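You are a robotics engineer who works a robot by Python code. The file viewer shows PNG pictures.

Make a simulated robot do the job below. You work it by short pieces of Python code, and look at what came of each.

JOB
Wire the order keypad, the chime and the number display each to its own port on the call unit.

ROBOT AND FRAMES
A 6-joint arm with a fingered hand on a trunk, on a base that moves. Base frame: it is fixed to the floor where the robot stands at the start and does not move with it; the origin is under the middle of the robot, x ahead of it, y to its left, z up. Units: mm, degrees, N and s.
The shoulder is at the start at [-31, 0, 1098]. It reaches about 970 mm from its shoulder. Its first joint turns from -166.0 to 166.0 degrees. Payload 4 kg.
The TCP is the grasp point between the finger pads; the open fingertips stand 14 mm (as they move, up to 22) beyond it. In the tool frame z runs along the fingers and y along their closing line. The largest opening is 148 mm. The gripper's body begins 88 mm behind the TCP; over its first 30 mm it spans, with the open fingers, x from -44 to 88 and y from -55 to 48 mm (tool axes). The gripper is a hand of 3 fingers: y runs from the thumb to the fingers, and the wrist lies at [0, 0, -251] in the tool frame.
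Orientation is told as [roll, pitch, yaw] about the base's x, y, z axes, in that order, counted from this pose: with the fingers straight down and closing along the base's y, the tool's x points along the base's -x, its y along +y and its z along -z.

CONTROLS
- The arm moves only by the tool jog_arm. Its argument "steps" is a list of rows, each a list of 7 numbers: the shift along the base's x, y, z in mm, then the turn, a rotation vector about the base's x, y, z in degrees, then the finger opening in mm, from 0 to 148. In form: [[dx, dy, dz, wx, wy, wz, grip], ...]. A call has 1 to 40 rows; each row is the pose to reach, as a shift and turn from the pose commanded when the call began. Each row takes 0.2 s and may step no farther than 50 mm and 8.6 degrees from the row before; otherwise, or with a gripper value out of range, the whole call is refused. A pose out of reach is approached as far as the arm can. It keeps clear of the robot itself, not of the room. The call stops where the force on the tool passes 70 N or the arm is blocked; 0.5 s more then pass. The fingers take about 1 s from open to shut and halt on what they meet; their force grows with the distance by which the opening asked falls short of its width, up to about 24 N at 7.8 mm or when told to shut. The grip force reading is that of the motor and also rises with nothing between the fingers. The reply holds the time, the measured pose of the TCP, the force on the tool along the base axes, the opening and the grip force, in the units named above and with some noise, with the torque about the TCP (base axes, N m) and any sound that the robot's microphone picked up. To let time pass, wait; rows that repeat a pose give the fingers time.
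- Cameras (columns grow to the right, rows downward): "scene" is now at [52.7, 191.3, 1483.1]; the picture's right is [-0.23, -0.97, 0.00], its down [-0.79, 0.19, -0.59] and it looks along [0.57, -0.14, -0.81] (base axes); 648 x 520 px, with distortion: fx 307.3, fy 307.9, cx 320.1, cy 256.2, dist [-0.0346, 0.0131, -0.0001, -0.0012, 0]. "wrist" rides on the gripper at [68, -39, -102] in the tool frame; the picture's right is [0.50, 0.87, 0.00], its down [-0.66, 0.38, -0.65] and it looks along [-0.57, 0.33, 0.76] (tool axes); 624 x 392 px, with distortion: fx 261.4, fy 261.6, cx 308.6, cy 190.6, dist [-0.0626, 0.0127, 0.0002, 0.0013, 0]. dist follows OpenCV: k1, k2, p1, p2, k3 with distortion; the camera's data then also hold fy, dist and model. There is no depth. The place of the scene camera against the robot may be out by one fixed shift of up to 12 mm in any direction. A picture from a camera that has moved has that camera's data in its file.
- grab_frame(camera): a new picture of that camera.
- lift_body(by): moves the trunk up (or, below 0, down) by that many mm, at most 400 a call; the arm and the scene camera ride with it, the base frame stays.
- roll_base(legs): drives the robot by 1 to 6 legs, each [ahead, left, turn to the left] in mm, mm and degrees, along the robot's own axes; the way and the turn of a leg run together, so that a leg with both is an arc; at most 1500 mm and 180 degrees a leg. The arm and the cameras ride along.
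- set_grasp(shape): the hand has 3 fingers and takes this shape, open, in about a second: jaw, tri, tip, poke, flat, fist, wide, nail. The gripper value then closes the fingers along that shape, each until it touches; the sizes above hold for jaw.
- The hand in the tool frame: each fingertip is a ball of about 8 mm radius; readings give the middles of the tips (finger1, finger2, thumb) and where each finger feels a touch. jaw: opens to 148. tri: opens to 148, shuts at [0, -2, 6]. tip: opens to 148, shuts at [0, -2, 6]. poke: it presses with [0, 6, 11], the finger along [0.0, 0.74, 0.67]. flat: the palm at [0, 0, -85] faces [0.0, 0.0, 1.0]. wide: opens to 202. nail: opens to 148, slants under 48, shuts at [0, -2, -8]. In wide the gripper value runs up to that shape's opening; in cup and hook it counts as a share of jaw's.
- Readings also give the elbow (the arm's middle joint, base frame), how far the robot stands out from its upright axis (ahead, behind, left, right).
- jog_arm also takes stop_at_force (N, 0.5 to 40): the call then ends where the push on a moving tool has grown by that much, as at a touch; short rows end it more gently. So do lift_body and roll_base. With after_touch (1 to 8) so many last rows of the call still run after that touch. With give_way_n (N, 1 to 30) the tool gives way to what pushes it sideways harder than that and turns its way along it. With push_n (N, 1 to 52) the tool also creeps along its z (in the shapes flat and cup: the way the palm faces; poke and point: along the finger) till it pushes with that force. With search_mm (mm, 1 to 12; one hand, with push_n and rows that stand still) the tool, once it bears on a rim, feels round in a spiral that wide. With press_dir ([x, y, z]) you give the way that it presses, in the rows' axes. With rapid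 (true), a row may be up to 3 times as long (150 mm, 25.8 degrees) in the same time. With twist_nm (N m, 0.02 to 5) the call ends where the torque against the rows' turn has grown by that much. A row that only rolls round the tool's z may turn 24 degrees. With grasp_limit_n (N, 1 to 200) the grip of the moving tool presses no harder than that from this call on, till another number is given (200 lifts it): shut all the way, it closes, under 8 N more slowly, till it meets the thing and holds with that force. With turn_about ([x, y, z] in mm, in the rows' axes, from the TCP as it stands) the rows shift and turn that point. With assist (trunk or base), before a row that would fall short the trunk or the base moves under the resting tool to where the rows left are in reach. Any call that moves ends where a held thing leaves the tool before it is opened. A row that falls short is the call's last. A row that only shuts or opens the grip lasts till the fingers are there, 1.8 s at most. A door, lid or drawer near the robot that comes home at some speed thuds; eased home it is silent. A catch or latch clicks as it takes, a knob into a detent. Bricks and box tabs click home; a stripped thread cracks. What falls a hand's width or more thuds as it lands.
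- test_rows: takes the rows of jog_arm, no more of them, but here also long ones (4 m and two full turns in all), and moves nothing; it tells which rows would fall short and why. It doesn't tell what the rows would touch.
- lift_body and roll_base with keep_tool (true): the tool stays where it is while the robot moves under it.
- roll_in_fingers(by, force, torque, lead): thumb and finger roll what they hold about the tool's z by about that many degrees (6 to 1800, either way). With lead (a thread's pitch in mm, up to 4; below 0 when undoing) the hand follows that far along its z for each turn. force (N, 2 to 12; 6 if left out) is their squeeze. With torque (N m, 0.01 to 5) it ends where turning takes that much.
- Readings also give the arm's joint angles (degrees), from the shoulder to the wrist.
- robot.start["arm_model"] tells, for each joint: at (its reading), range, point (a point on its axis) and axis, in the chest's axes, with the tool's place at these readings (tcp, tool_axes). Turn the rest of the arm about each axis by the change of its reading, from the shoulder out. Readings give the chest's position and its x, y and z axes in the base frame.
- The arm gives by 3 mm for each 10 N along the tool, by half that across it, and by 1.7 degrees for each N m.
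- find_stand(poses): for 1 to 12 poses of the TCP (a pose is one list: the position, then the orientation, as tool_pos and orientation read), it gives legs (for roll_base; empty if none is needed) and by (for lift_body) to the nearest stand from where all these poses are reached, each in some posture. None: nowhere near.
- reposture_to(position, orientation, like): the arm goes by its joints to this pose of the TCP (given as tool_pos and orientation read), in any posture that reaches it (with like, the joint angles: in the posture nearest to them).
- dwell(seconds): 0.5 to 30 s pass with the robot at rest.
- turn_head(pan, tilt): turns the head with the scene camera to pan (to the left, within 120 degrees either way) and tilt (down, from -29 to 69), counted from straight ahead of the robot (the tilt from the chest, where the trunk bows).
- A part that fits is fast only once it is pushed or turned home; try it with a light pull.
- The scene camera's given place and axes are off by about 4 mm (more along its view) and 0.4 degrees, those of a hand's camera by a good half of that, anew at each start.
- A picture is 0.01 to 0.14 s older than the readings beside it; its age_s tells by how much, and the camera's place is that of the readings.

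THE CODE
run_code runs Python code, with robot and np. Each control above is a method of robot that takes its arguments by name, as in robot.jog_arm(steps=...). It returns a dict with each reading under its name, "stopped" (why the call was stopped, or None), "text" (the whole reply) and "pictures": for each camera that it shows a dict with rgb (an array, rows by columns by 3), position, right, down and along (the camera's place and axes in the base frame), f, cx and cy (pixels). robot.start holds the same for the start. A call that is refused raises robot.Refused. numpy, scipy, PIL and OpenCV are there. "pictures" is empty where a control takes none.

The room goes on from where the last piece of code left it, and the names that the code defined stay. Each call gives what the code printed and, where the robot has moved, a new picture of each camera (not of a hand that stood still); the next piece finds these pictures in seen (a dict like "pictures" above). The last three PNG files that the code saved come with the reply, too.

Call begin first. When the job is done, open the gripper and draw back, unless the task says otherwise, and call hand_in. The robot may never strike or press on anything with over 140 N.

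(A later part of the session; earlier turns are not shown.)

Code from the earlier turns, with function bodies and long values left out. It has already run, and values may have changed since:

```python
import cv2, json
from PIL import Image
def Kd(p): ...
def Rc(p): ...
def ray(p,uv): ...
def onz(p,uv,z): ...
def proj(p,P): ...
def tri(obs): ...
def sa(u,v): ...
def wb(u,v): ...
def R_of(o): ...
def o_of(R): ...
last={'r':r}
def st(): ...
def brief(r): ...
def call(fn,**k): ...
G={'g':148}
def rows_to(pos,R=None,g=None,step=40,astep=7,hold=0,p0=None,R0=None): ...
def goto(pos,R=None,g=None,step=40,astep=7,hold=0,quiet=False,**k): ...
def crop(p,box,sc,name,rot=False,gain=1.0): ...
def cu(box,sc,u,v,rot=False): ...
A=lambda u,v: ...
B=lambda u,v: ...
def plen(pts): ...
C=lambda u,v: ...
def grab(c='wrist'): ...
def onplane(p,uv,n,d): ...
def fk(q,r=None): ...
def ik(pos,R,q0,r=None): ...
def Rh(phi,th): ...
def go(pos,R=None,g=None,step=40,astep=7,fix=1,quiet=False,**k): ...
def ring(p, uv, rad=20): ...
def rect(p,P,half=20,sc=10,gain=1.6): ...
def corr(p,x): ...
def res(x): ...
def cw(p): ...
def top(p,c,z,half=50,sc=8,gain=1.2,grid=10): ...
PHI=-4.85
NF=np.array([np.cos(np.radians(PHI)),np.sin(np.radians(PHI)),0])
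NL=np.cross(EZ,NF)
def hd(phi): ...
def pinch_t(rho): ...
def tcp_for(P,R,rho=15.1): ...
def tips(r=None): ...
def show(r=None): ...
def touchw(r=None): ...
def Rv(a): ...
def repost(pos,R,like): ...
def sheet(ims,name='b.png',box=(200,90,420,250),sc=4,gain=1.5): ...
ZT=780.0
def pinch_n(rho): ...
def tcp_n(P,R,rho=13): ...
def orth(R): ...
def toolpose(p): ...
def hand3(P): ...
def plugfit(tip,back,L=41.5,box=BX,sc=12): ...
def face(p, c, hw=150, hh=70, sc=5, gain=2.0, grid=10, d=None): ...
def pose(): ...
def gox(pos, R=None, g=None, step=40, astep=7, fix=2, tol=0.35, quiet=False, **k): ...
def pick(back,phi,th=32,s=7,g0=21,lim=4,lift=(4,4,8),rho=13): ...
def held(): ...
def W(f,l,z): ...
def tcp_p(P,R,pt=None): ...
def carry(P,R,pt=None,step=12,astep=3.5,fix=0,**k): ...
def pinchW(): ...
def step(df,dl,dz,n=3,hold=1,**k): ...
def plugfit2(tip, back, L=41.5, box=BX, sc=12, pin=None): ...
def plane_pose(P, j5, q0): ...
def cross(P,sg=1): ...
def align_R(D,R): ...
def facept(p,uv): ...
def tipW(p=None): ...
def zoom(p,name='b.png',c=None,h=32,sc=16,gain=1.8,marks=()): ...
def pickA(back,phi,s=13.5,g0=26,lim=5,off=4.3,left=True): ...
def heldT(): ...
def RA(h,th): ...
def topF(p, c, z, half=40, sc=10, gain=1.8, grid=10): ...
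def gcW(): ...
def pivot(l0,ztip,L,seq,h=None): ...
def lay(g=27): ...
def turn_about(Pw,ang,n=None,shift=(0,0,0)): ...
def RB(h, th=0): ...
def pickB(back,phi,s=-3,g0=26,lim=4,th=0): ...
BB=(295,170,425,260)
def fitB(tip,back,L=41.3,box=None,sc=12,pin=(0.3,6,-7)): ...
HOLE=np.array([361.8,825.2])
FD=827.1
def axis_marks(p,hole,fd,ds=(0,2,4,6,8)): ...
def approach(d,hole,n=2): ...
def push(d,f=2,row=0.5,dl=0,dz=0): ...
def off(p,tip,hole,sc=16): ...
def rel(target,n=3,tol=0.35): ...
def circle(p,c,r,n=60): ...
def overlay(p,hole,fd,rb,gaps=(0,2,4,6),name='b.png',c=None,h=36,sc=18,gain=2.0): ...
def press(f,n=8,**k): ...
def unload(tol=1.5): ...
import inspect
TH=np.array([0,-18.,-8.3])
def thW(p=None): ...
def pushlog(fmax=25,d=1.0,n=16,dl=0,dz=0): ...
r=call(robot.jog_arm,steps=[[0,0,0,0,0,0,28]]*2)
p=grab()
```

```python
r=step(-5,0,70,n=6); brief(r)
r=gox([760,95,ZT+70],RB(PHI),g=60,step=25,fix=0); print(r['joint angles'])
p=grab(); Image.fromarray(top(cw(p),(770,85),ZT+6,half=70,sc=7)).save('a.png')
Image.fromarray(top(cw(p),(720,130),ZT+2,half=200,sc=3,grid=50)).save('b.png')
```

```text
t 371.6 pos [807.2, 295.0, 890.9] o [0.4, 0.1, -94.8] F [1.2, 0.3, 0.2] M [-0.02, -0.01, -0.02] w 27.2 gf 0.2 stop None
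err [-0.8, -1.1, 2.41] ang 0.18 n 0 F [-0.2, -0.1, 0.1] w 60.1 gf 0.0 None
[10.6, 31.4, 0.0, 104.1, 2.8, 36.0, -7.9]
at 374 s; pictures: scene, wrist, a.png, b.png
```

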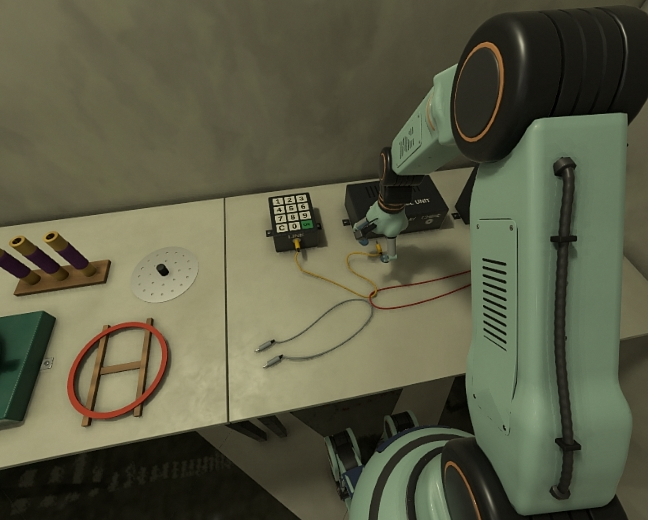

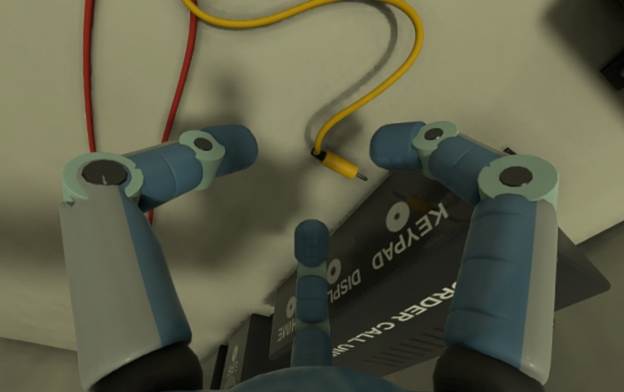

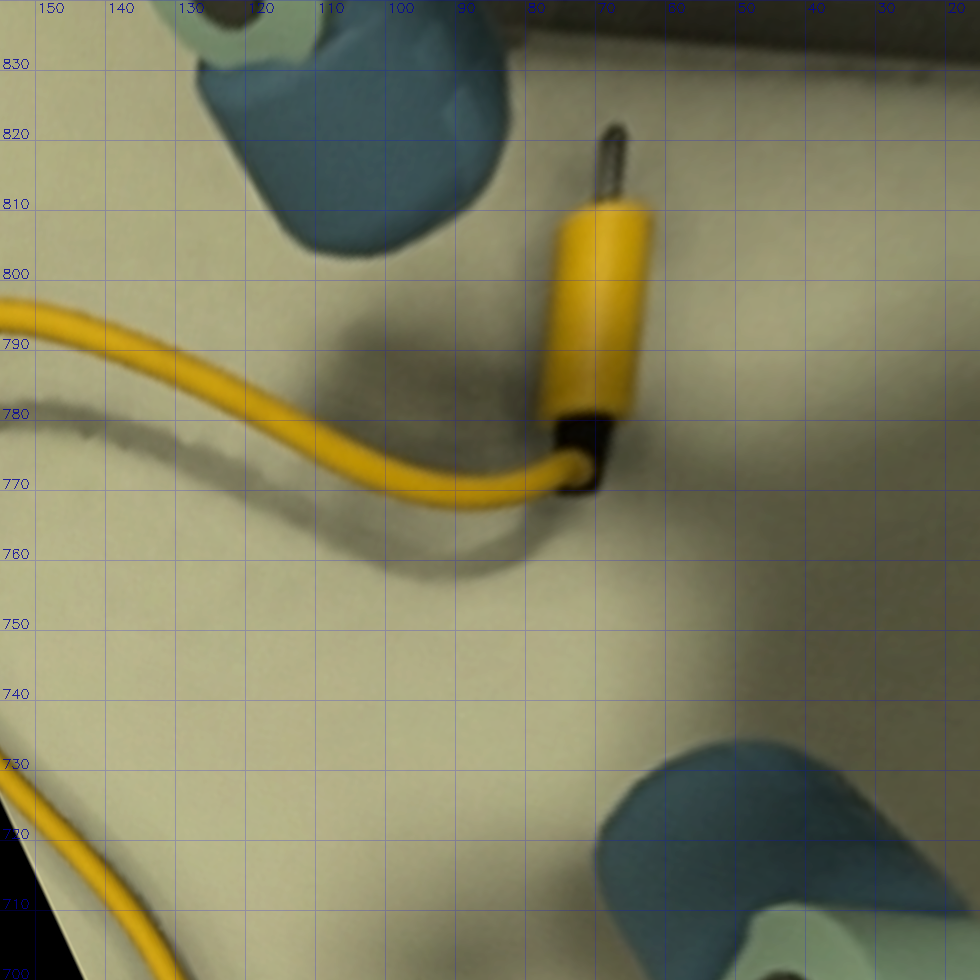

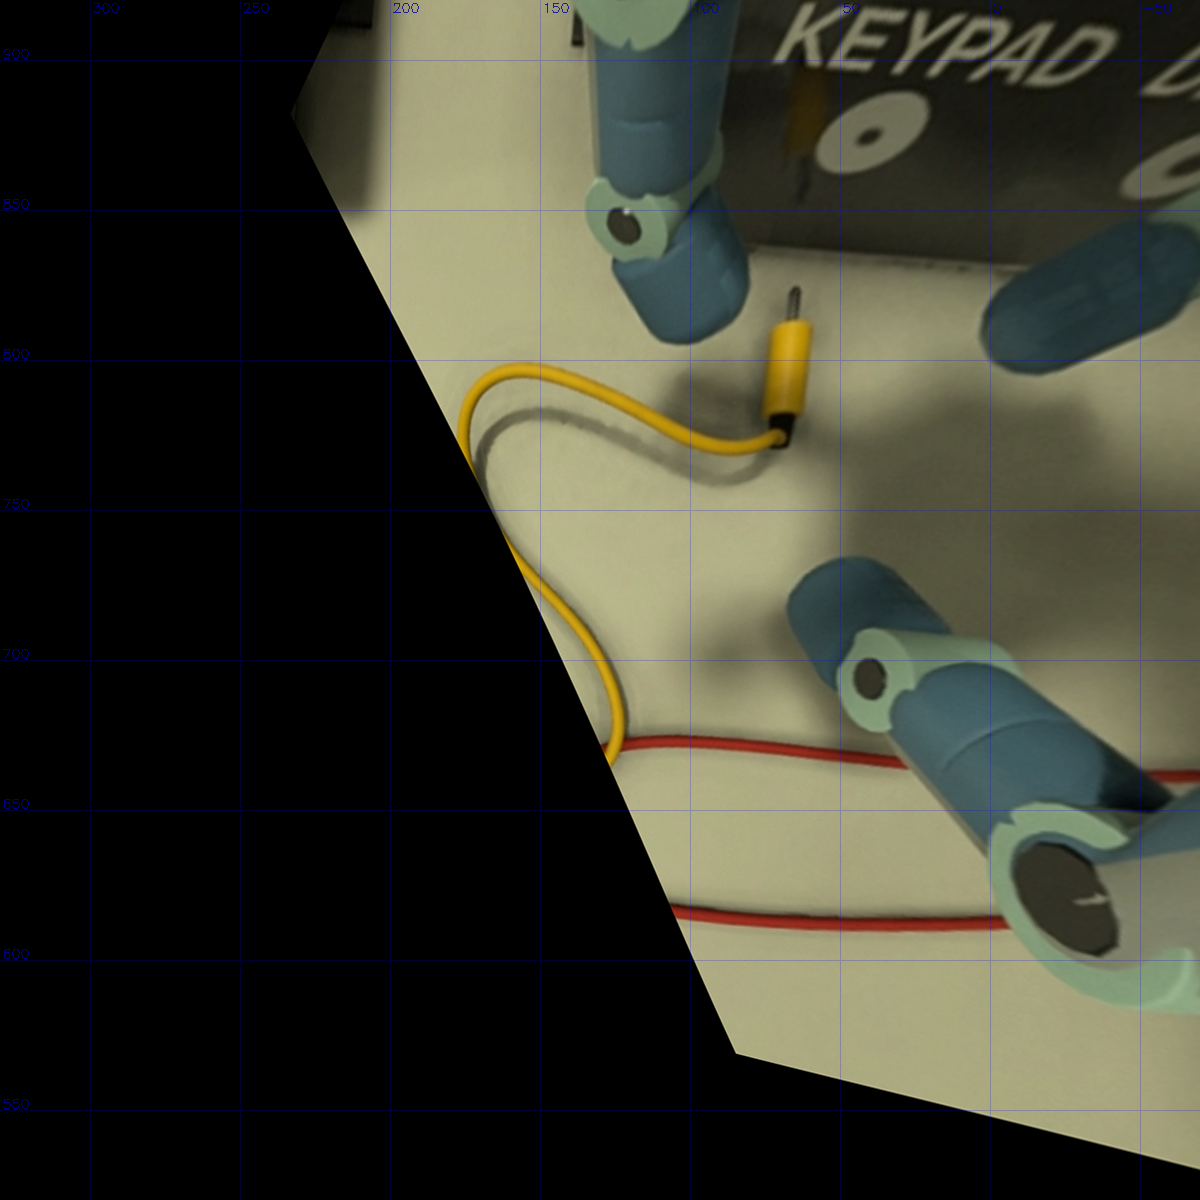

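```python
r=pickB((770.2,72.7),-6,s=-3,g0=26,lim=4)
```

```text
err [1.29, 1.01, -3.37] ang 0.35 n 0 F [0.4, -1.0, 0.7] w 29.0 gf 5.6 None
err [-0.35, -0.07, 0.97] ang 0.27 n 2 F [-0.2, -0.2, -0.1] w 26.0 gf 0.1 None
t 379.7 pos [765.7, 72.4, 780.4] o [-0.1, 0.1, -95.8] F [0.0, 0.9, 1.5] M [-0.02, 0.02, 0.0] w 26.3 gf 0.1 stop stopped in row 12: the force on the tool changed by as much as was asked; the commanded pose now lies on the row's line, as far along as the tool got
t 380.5 pos [766.0, 73.6, 780.2] o [0.0, 0.1, -95.8] F [0.3, -0.4, 1.7] M [0.01, -0.02, 0.0] w 26.3 gf 0.1 stop None
[[778.1, 87.5, 0.5], [774.1, 57.2, 1.4], [745.1, 76.3, 0.6]]
t 381.8 pos [766.1, 73.5, 780.0] o [0.0, -0.3, -95.9] F [-0.7, -0.7, 3.6] M [0.0, 0.01, -0.01] w 3.2 gf 0.1 stop None
touch [[8.0, 6.2, -2.5], [-6.7, 6.2, -4.0], [-0.5, -7.3, -0.4]] tips [[8.3, 4.8, -8.0], [-11.0, 5.4, -7.8], [0.1, -7.3, -7.8]]
t 382.7 pos [765.4, 73.6, 787.1] o [0.0, -0.3, -95.9] F [-0.8, -0.5, -0.2] M [0.0, 0.0, 0.01] w 0.0 gf 3.0 stop None
touch None tips [[8.3, 4.8, -8.0], [-10.0, 4.8, -7.7], [0.8, -2.8, -8.1]]
touch None tips [[8.3, 4.8, -8.0], [-10.0, 4.8, -7.7], [0.8, -2.8, -8.1]]
at 385 s; pictures: scene, wrist, b.png
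```

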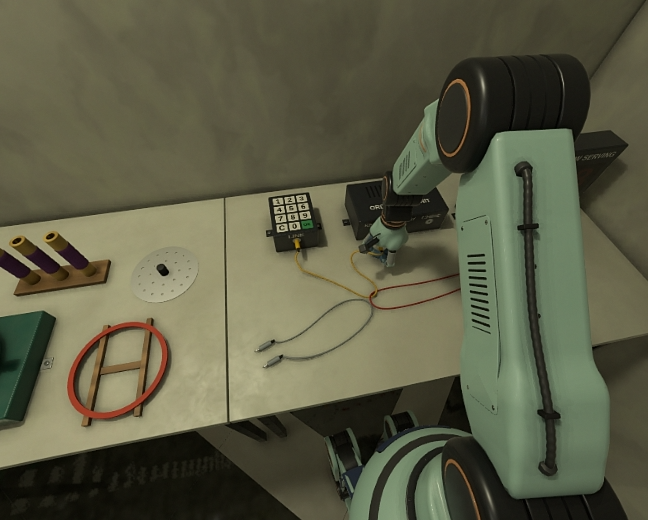

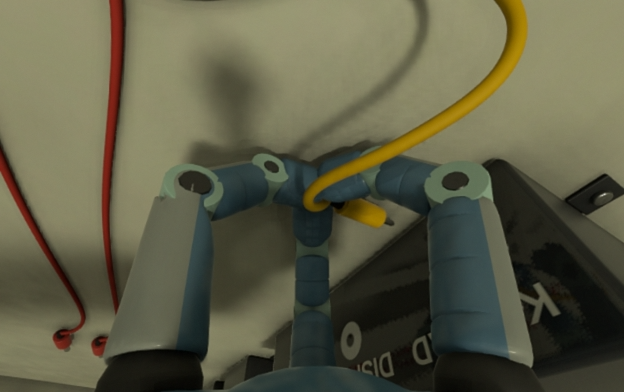

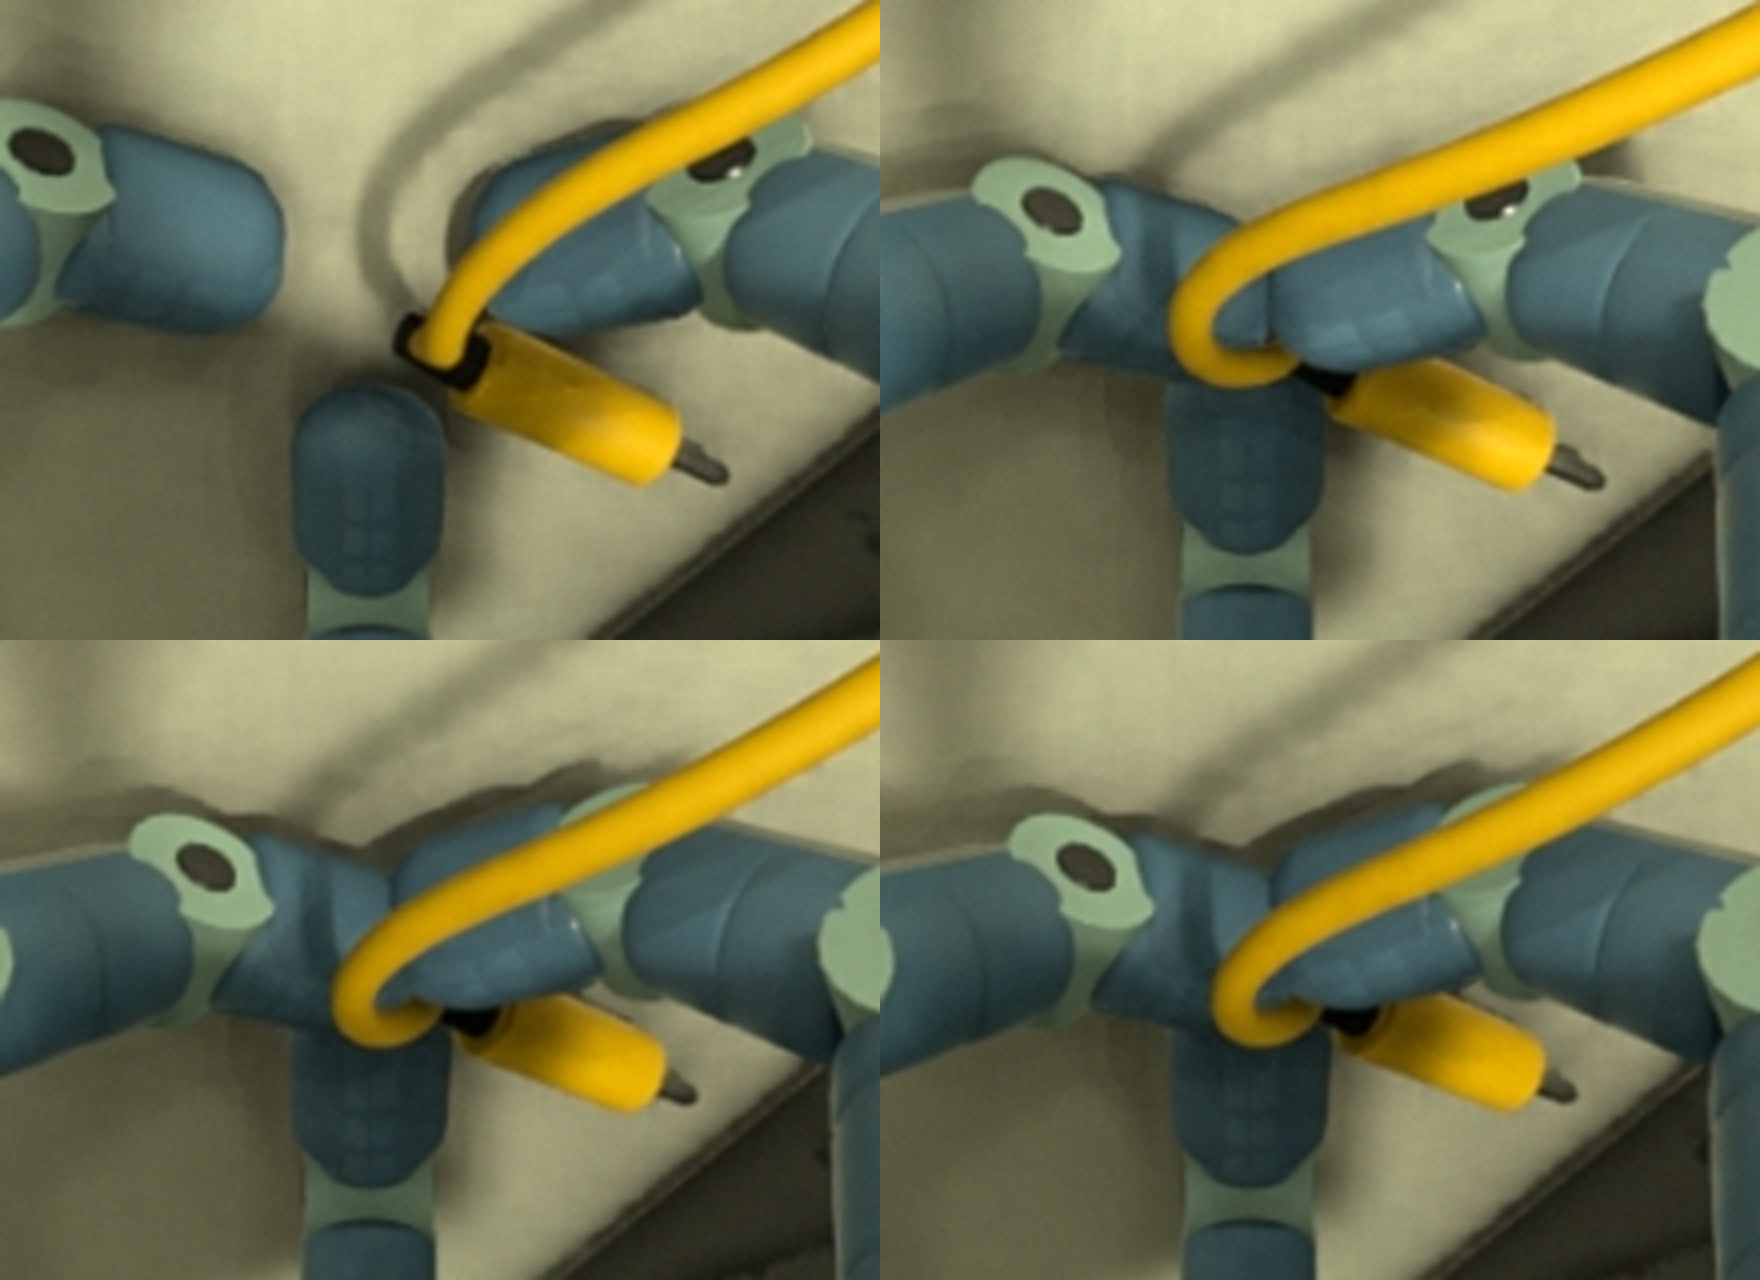

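```python
r=call(robot.jog_arm,steps=[[0,0,-1.5*(i+1),0,0,0,0] for i in range(6)],stop_at_force=2.5); brief(r)
r=call(robot.jog_arm,steps=[[0,0,0.7,0,0,0,28]]*3); G['g']=28; brief(r)
r=call(robot.jog_arm,steps=[[0,0,5,0,0,0,28],[0,0,14,0,0,0,28],[0,0,14,0,0,0,28]]); brief(r)
p=grab(); Image.fromarray(top(cw(p),(790,72),ZT+6,half=50,sc=9)).save('a.png')
```

```text
t 386.3 pos [766.2, 73.5, 779.3] o [-0.1, -0.2, -96.0] F [-1.2, -0.7, 0.7] M [0.02, -0.01, 0.02] w 0.0 gf 3.4 stop None
t 387.7 pos [765.7, 73.7, 779.4] o [-0.1, -0.4, -95.8] F [0.4, 0.2, 0.2] M [0.01, -0.01, -0.01] w 28.6 gf 0.1 stop None
t 388.7 pos [766.4, 72.4, 793.2] o [-0.1, -0.3, -96.0] F [0.5, -0.6, 0.1] M [-0.01, 0.01, 0.03] w 28.6 gf 0.1 stop None
at 389 s; pictures: scene, wrist, a.png
```

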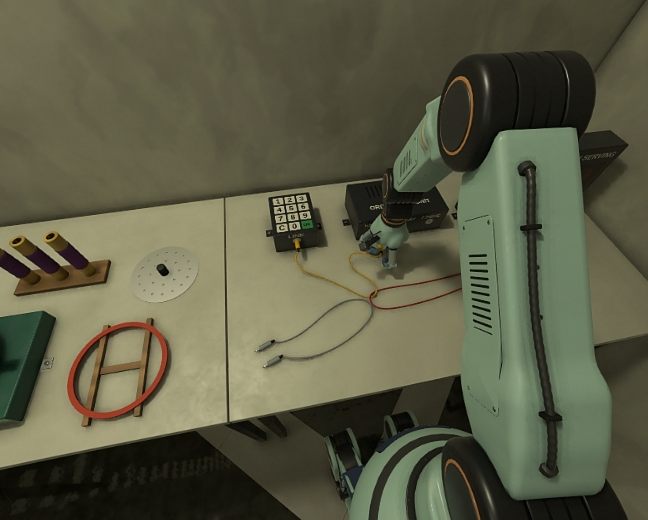

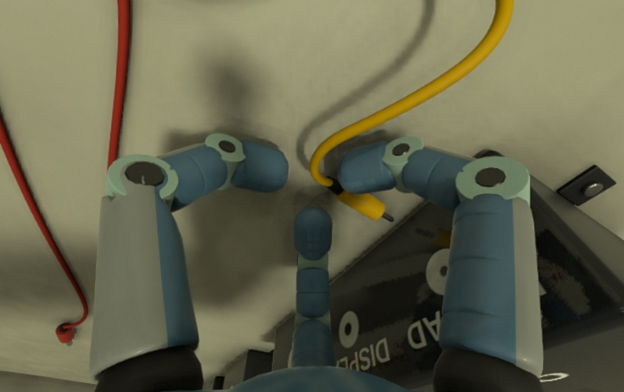

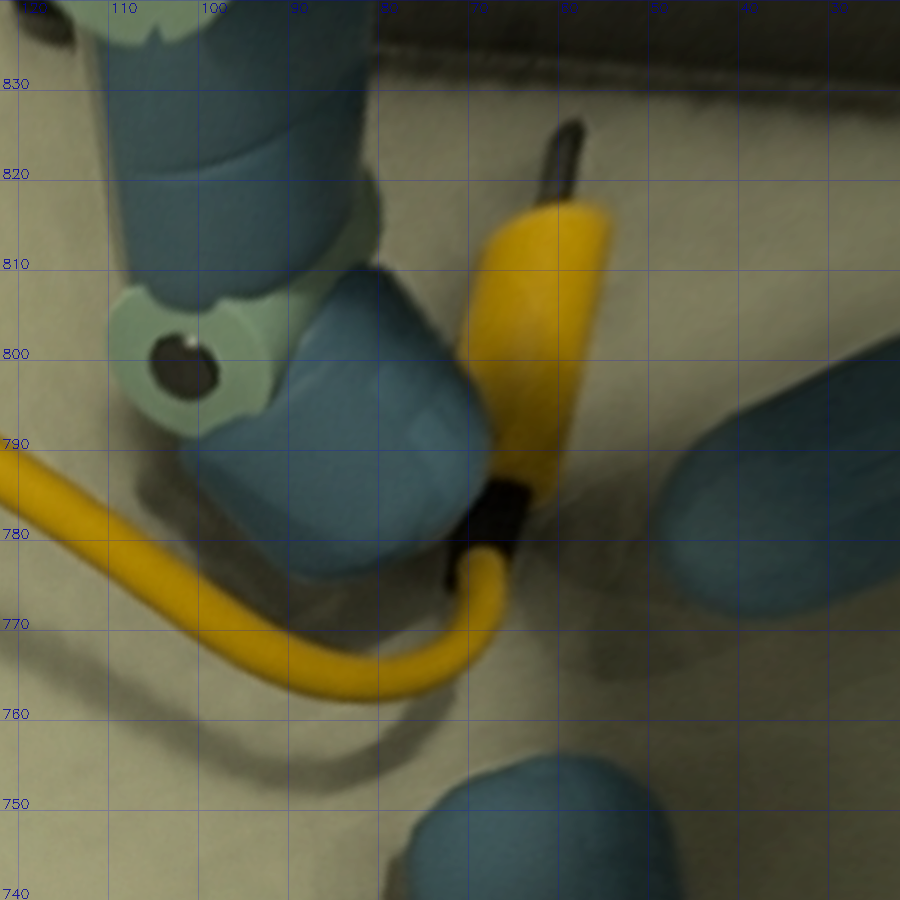

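```python
def downB(back,phi,s=2.5,g0=26,th=0,h0=28):
    c=np.array([back[0],back[1],ZT])+s*hd(phi); R=RB(phi,th)
    if h0: gox(c+[0,0,h0],R,g=g0,fix=0)
    gox(c+[0,0,13],R,g=g0,fix=2,tol=.8)
    r=call(robot.jog_arm,steps=[[0,0,-1.5*(i+1),0,0,0,g0] for i in range(13)],stop_at_force=3); brief(r)
    r=call(robot.jog_arm,steps=[[0,0,0,0,0,0,g0]]*3,push_n=3); brief(r); print(touchw())
    return grab()
def shutB(lim=4,ims=None):
    ims=ims or [grab()['rgb']]
    r=call(robot.jog_arm,steps=[[0,0,0,0,0,0,0]]*4,push_n=3,grasp_limit_n=lim); brief(r); G['g']=0; heldT(); ims.append(grab()['rgb'])
    r=call(robot.jog_arm,steps=[[0,0,4,0,0,0,0],[0,0,10,0,0,0,0],[0,0,10,0,0,0,0]]); brief(r); heldT(); ims.append(grab()['rgb'])
    r=call(robot.dwell,seconds=1.5); heldT(); ims.append(grab()['rgb'])
    sheet(ims,box=(220,110,440,270)); return r
p=downB((776,69),-12,s=3,h0=0)
Image.fromarray(top(cw(p),(790,68),ZT+6,half=50,sc=9)).save('a.png')
```

```text
err [1.68, 1.39, 0.86] ang 0.44 n 2 F [0.9, 0.1, 0.3] w 25.8 gf 0.0 None
t 393.3 pos [780.9, 71.1, 781.0] o [0.3, -0.2, -101.7] F [0.3, -0.1, 0.4] M [0.0, 0.01, 0.01] w 26.5 gf 0.0 stop stopped in row 13: the force on the tool changed by as much as was asked; the commanded pose now lies on the row's line, as far along as the tool got
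t 394.4 pos [780.8, 71.1, 780.8] o [0.3, -0.2, -101.5] F [-0.3, -0.3, 5.2] M [0.0, 0.05, 0.02] w 26.4 gf 0.0 stop None
[[793.5, 87.4, 1.9], [786.1, 54.5, 1.2], [760.7, 75.2, 2.6]]
at 394 s; pictures: scene, wrist, a.png
```

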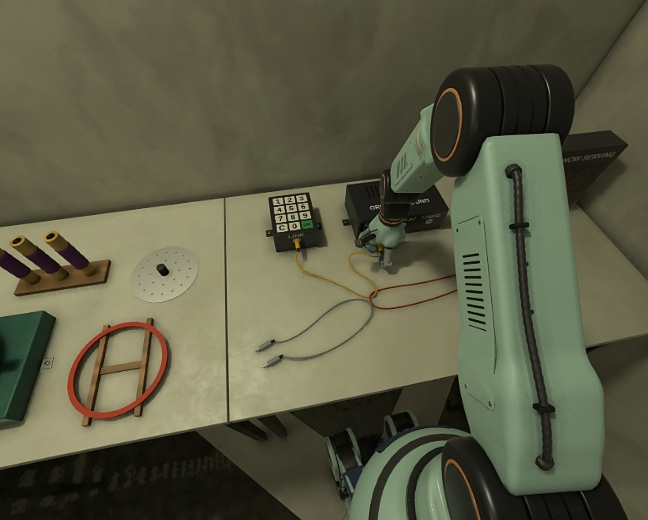

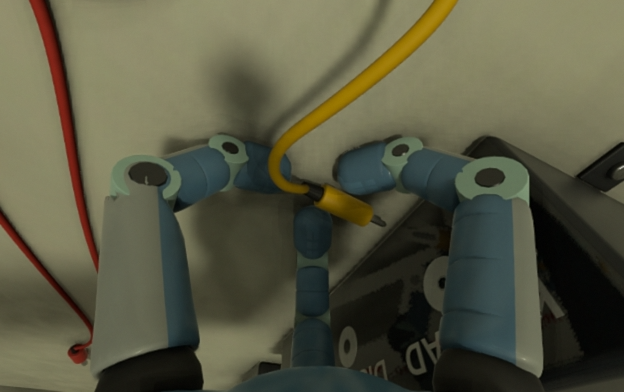

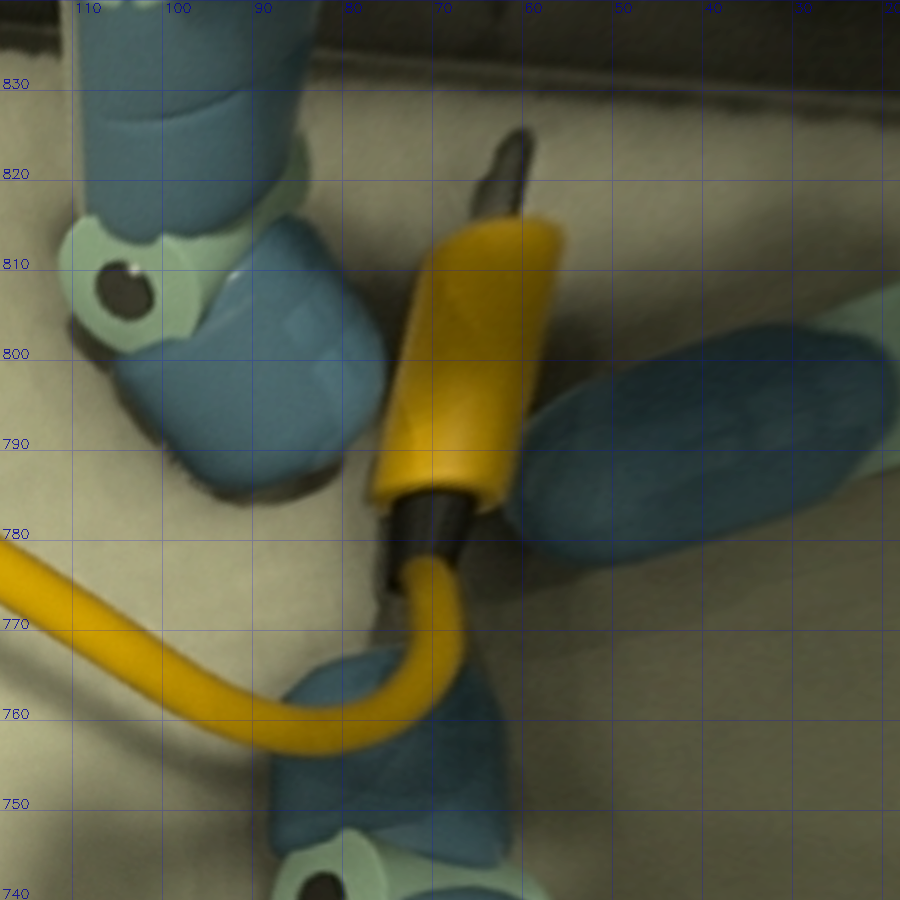

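```python
r=shutB(4)
p=grab(); crop(p,BB,12)
```

```text
t 395.7 pos [780.8, 71.2, 780.7] o [0.3, -0.2, -101.5] F [-0.9, 0.1, 2.5] M [-0.03, -0.03, 0.0] w 8.3 gf 0.0 stop None
touch [[12.7, 8.5, -0.9], [-13.0, 7.0, -0.6], [-0.8, -7.6, -0.9]] tips [[13.3, 8.6, -8.3], [-13.4, 7.6, -7.9], [0.0, -7.9, -8.3]]
t 396.7 pos [779.8, 71.3, 786.0] o [0.3, -0.3, -101.7] F [-0.1, -0.6, -0.4] M [-0.02, -0.03, 0.02] w 0.2 gf 2.6 stop None
touch None tips [[9.1, 6.8, -9.8], [-10.9, 6.4, -9.2], [0.2, -2.0, -9.1]]
touch None tips [[10.9, 5.7, -9.1], [-10.9, 6.4, -9.2], [0.2, -2.0, -9.1]]
Traceback (most recent call last):
  File "code89", line 2, in <module>
    p=grab(); crop(p,BB,12)
              ~~~~^^^^^^^^^
TypeError: crop() missing 1 required positional argument: 'name'
at 398 s; pictures: scene, wrist, b.png
```

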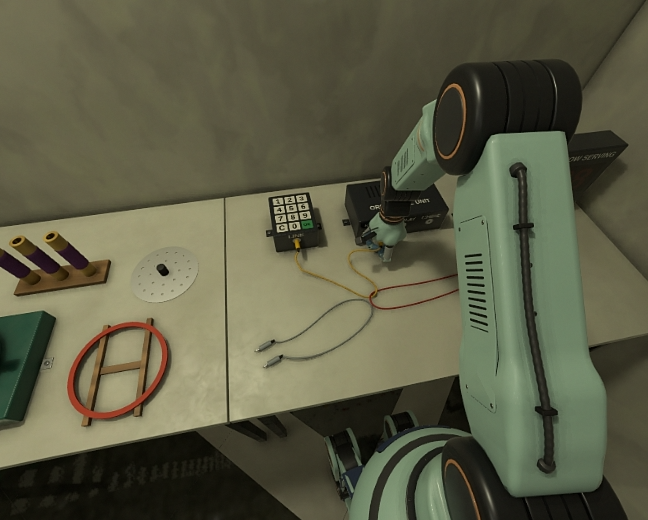

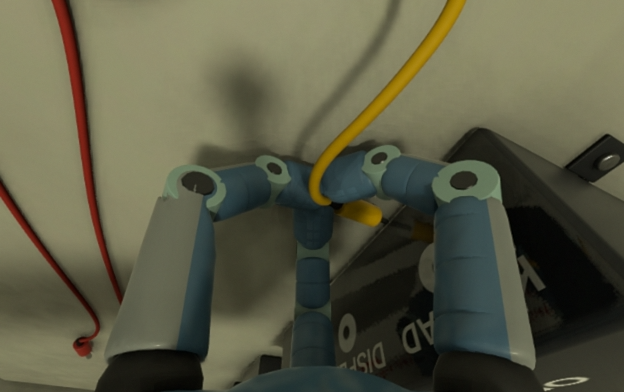

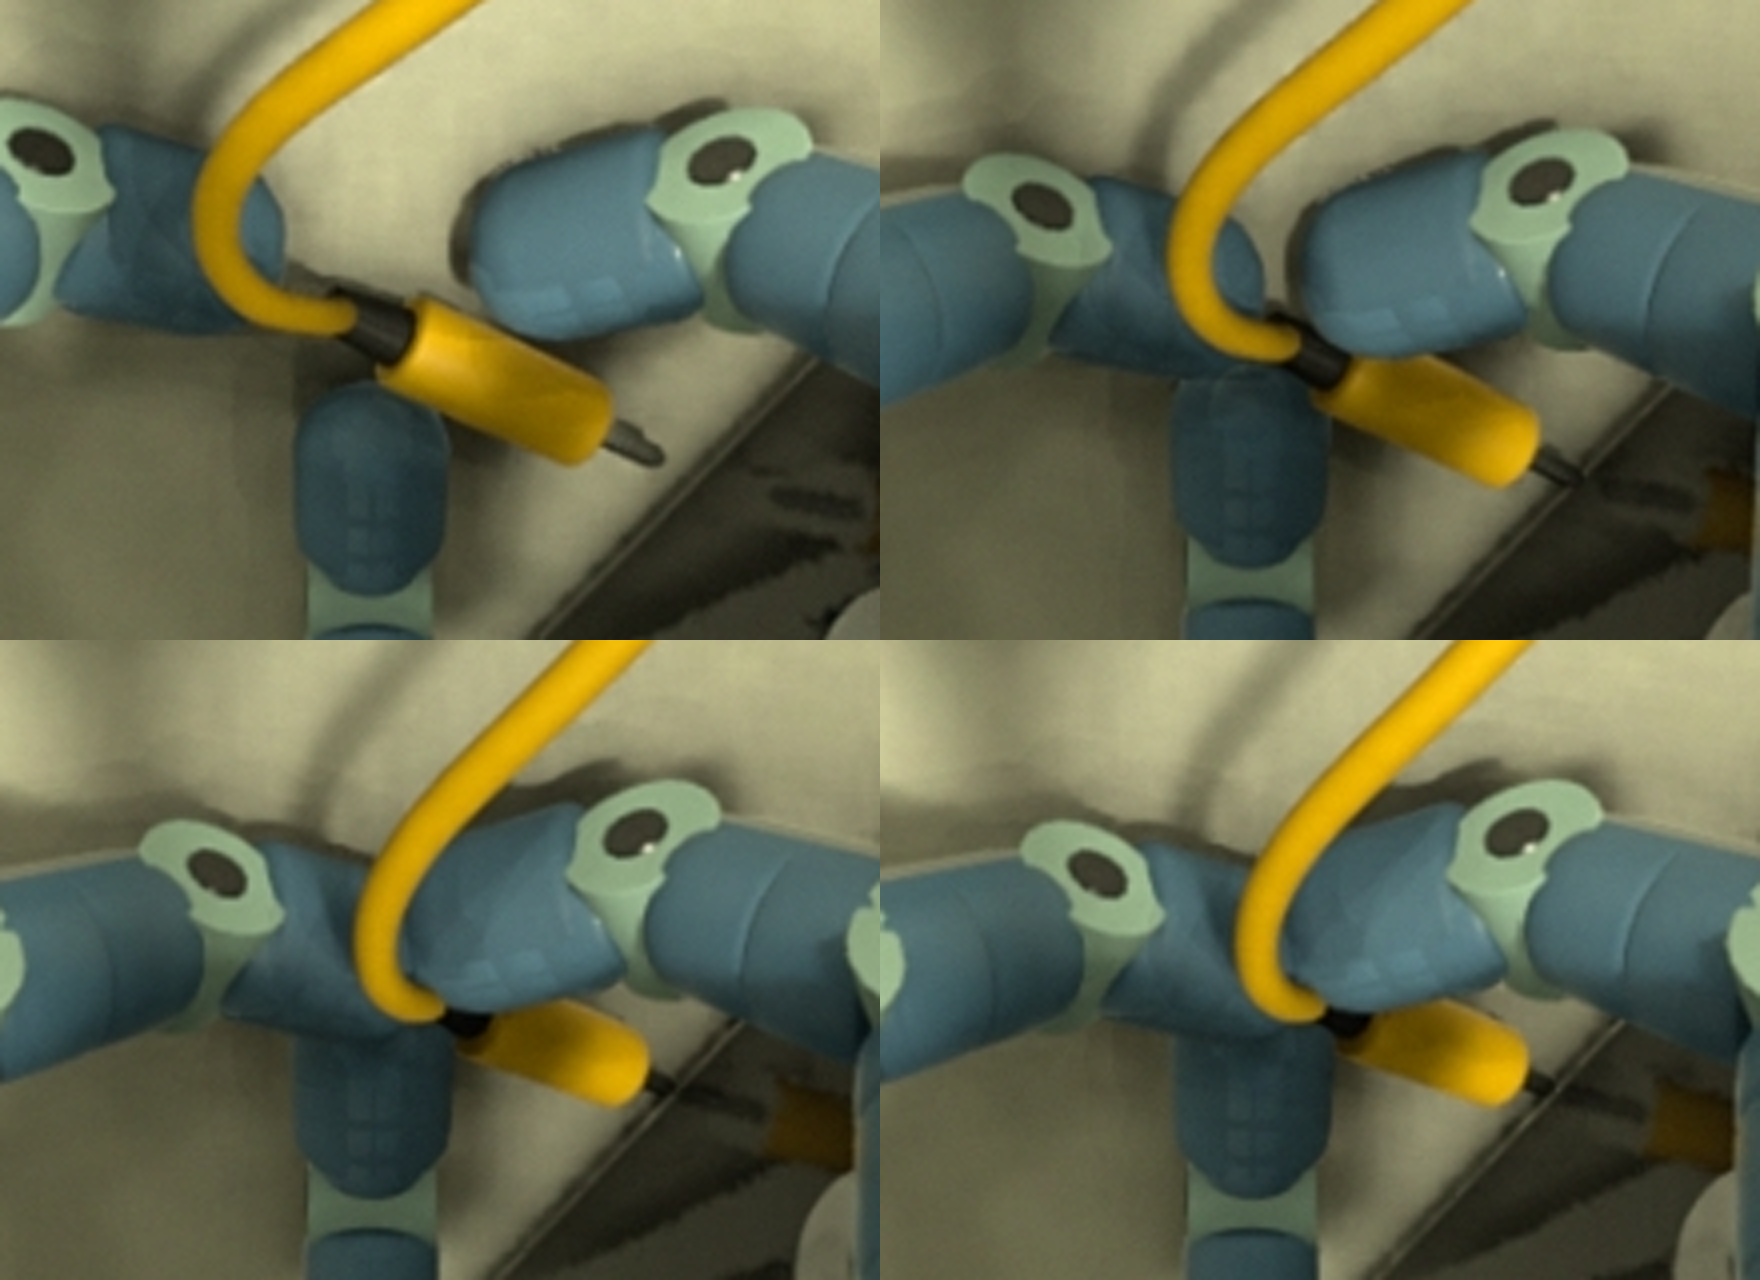

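```python
r=call(robot.jog_arm,steps=[[-3*(i+1),0.4*(i+1),0,0,0,0,0] for i in range(11)]); brief(r)
ims=[grab()['rgb']]
r=call(robot.jog_arm,steps=[[0,0,-1.5*(i+1),0,0,0,0] for i in range(6)],stop_at_force=2.5); brief(r)
r=call(robot.jog_arm,steps=[[0,0,0.7,0,0,0,28]]*3); G['g']=28; brief(r)
r=call(robot.jog_arm,steps=[[0,0,5,0,0,0,28],[0,0,14,0,0,0,28],[0,0,14,0,0,0,28]]); brief(r)
p=grab(); Image.fromarray(top(cw(p),(765,72),ZT+6,half=50,sc=9)).save('a.png'); sheet(ims+[p['rgb']],box=(220,110,440,270))
```

```text
t 400.9 pos [749.1, 76.0, 789.0] o [0.3, -0.3, -101.7] F [-0.5, 0.0, -0.1] M [-0.01, 0.02, 0.02] w 0.2 gf 3.2 stop None
t 402.4 pos [746.2, 74.7, 779.9] o [0.3, -0.3, -101.7] F [-0.4, -0.6, -0.1] M [0.0, 0.01, 0.02] w 0.3 gf 3.2 stop None
t 403.8 pos [746.9, 73.8, 779.4] o [0.3, -0.3, -101.7] F [-0.2, 0.4, -0.2] M [-0.03, 0.0, 0.0] w 28.3 gf 0.1 stop None
t 404.6 pos [748.3, 74.6, 793.8] o [0.4, -0.2, -101.6] F [-0.3, 0.0, -0.3] M [0.03, 0.01, 0.01] w 28.3 gf 0.0 stop None
at 405 s; pictures: scene, wrist, a.png, b.png
```

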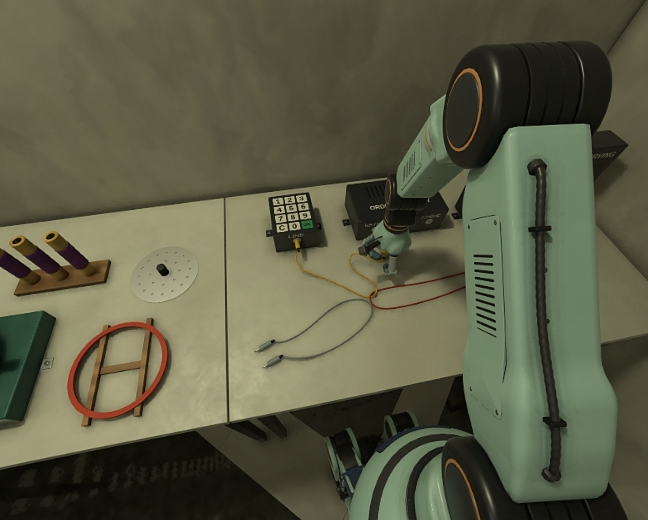

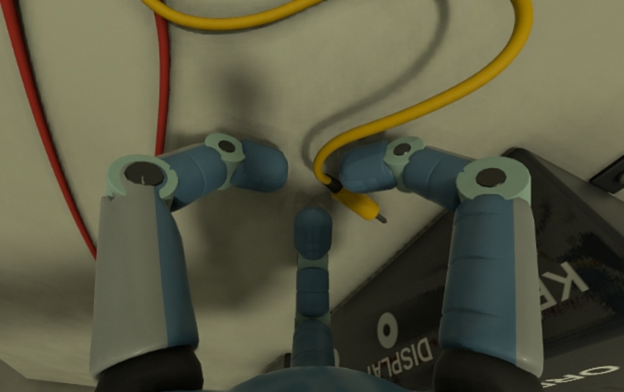

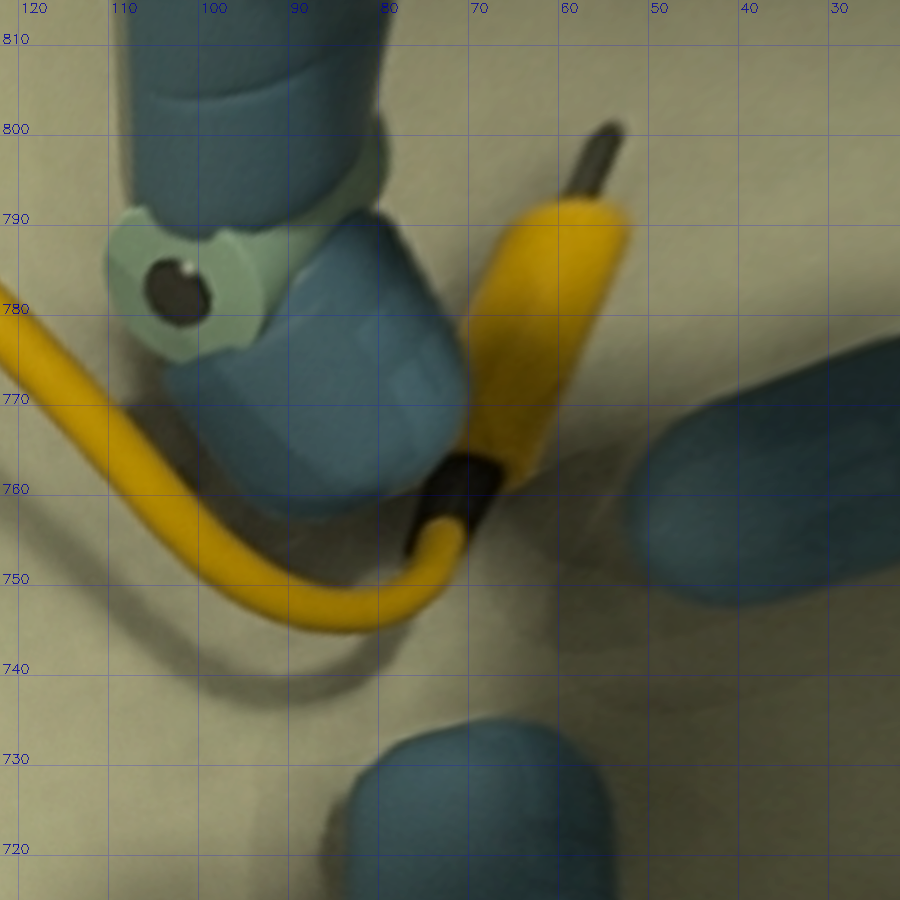

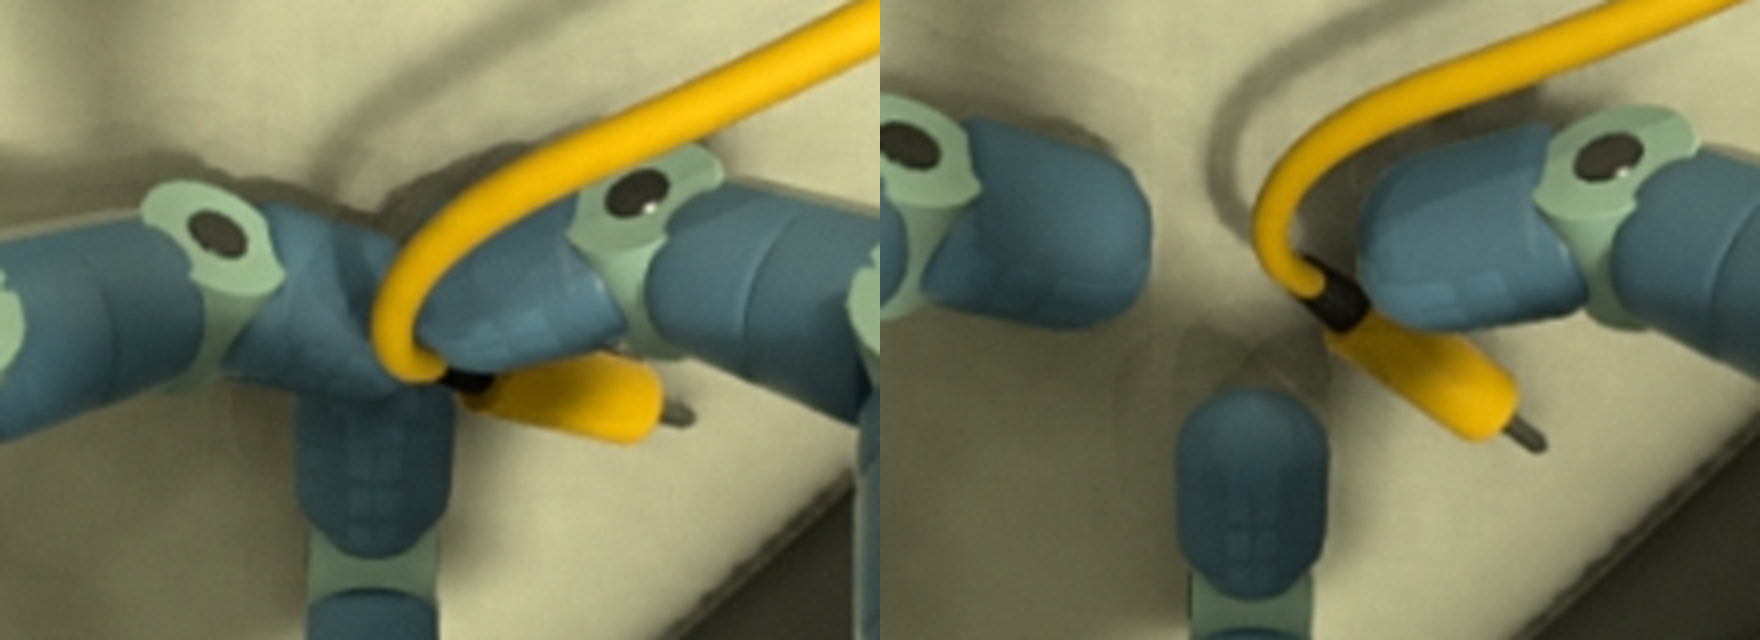

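```python
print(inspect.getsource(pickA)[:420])
r=call(robot.jog_arm,steps=[[0,0,15,0,0,0,28],[0,0,30,0,0,0,28],[0,0,30,0,0,0,28]]); brief(r); print(r['joint angles'])
p=grab(); Image.fromarray(top(cw(p),(765,72),ZT+6,half=50,sc=9)).save('a.png')
```

```text
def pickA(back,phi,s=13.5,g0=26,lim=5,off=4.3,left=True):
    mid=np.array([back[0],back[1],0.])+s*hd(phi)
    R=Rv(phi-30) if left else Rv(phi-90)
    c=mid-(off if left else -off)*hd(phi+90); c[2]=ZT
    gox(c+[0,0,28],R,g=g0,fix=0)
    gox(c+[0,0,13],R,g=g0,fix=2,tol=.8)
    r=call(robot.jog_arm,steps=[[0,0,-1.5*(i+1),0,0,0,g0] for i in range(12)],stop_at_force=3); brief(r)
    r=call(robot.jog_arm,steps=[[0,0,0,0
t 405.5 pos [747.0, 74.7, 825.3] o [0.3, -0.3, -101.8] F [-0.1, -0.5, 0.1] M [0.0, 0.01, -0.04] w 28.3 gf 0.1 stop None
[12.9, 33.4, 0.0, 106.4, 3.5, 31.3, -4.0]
at 406 s; pictures: scene, wrist, a.png
```

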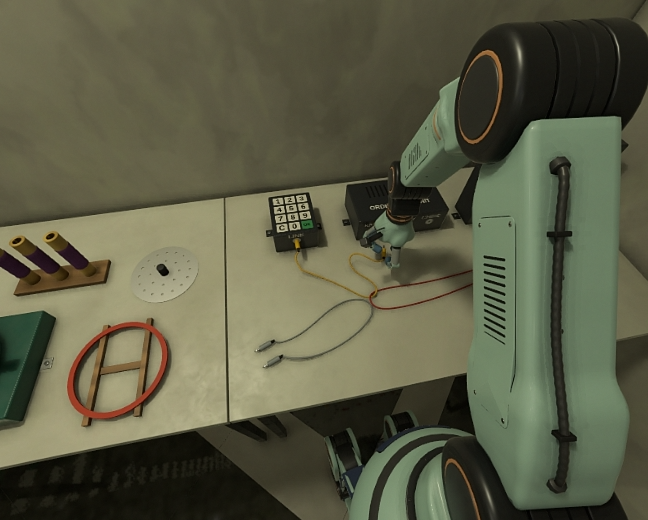

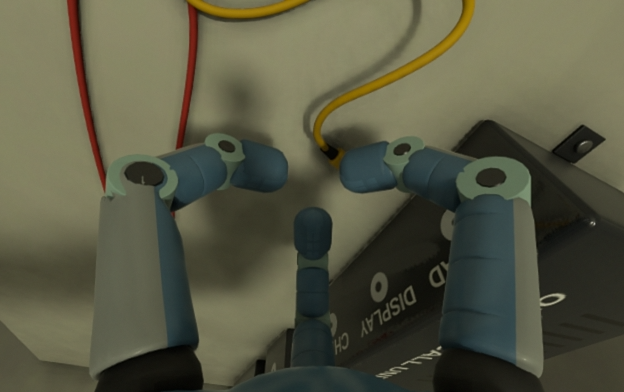

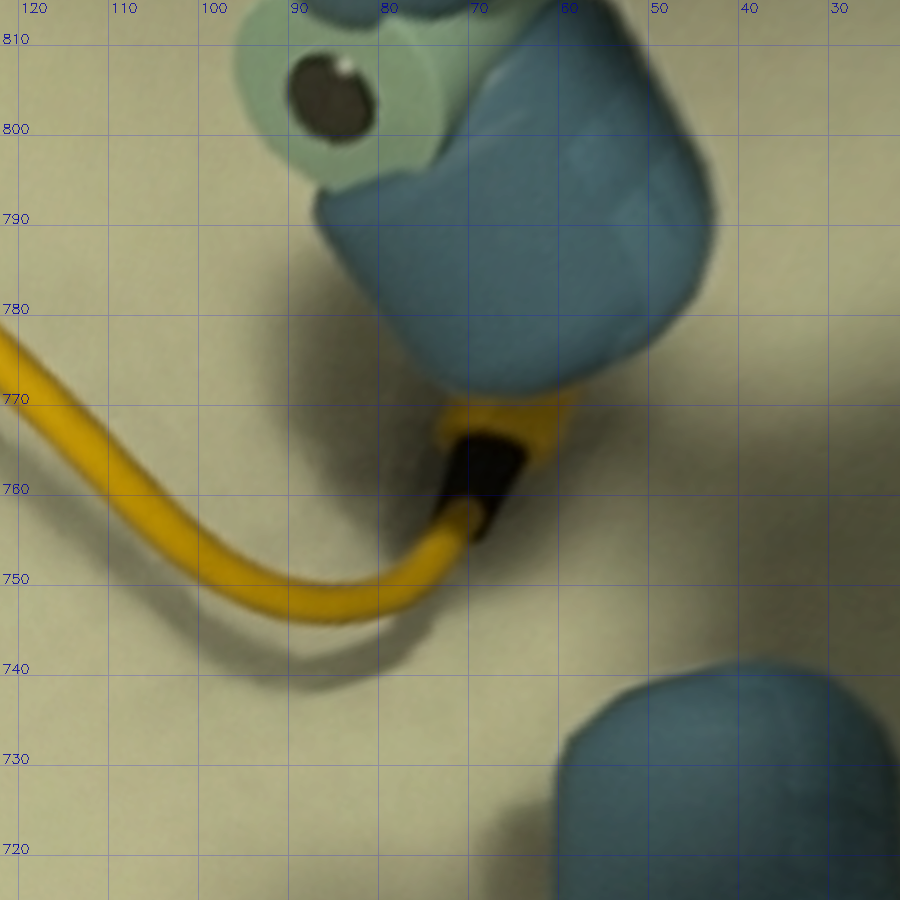

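```python
r=gox([768,62,ZT+36],Rv(-23-30),g=34,fix=0); print(r['joint angles'])
p=grab(); Image.fromarray(top(cw(p),(775,65),ZT+6,half=50,sc=9)).save('a.png')
```

```text
err [1.37, 0.41, -3.31] ang 0.26 n 0 F [0.1, 0.2, 0.6] w 33.2 gf 0.1 None
[13.9, 37.4, 0.0, 100.6, 4.4, 33.5, 95.7]
at 409 s; pictures: scene, wrist, a.png
```

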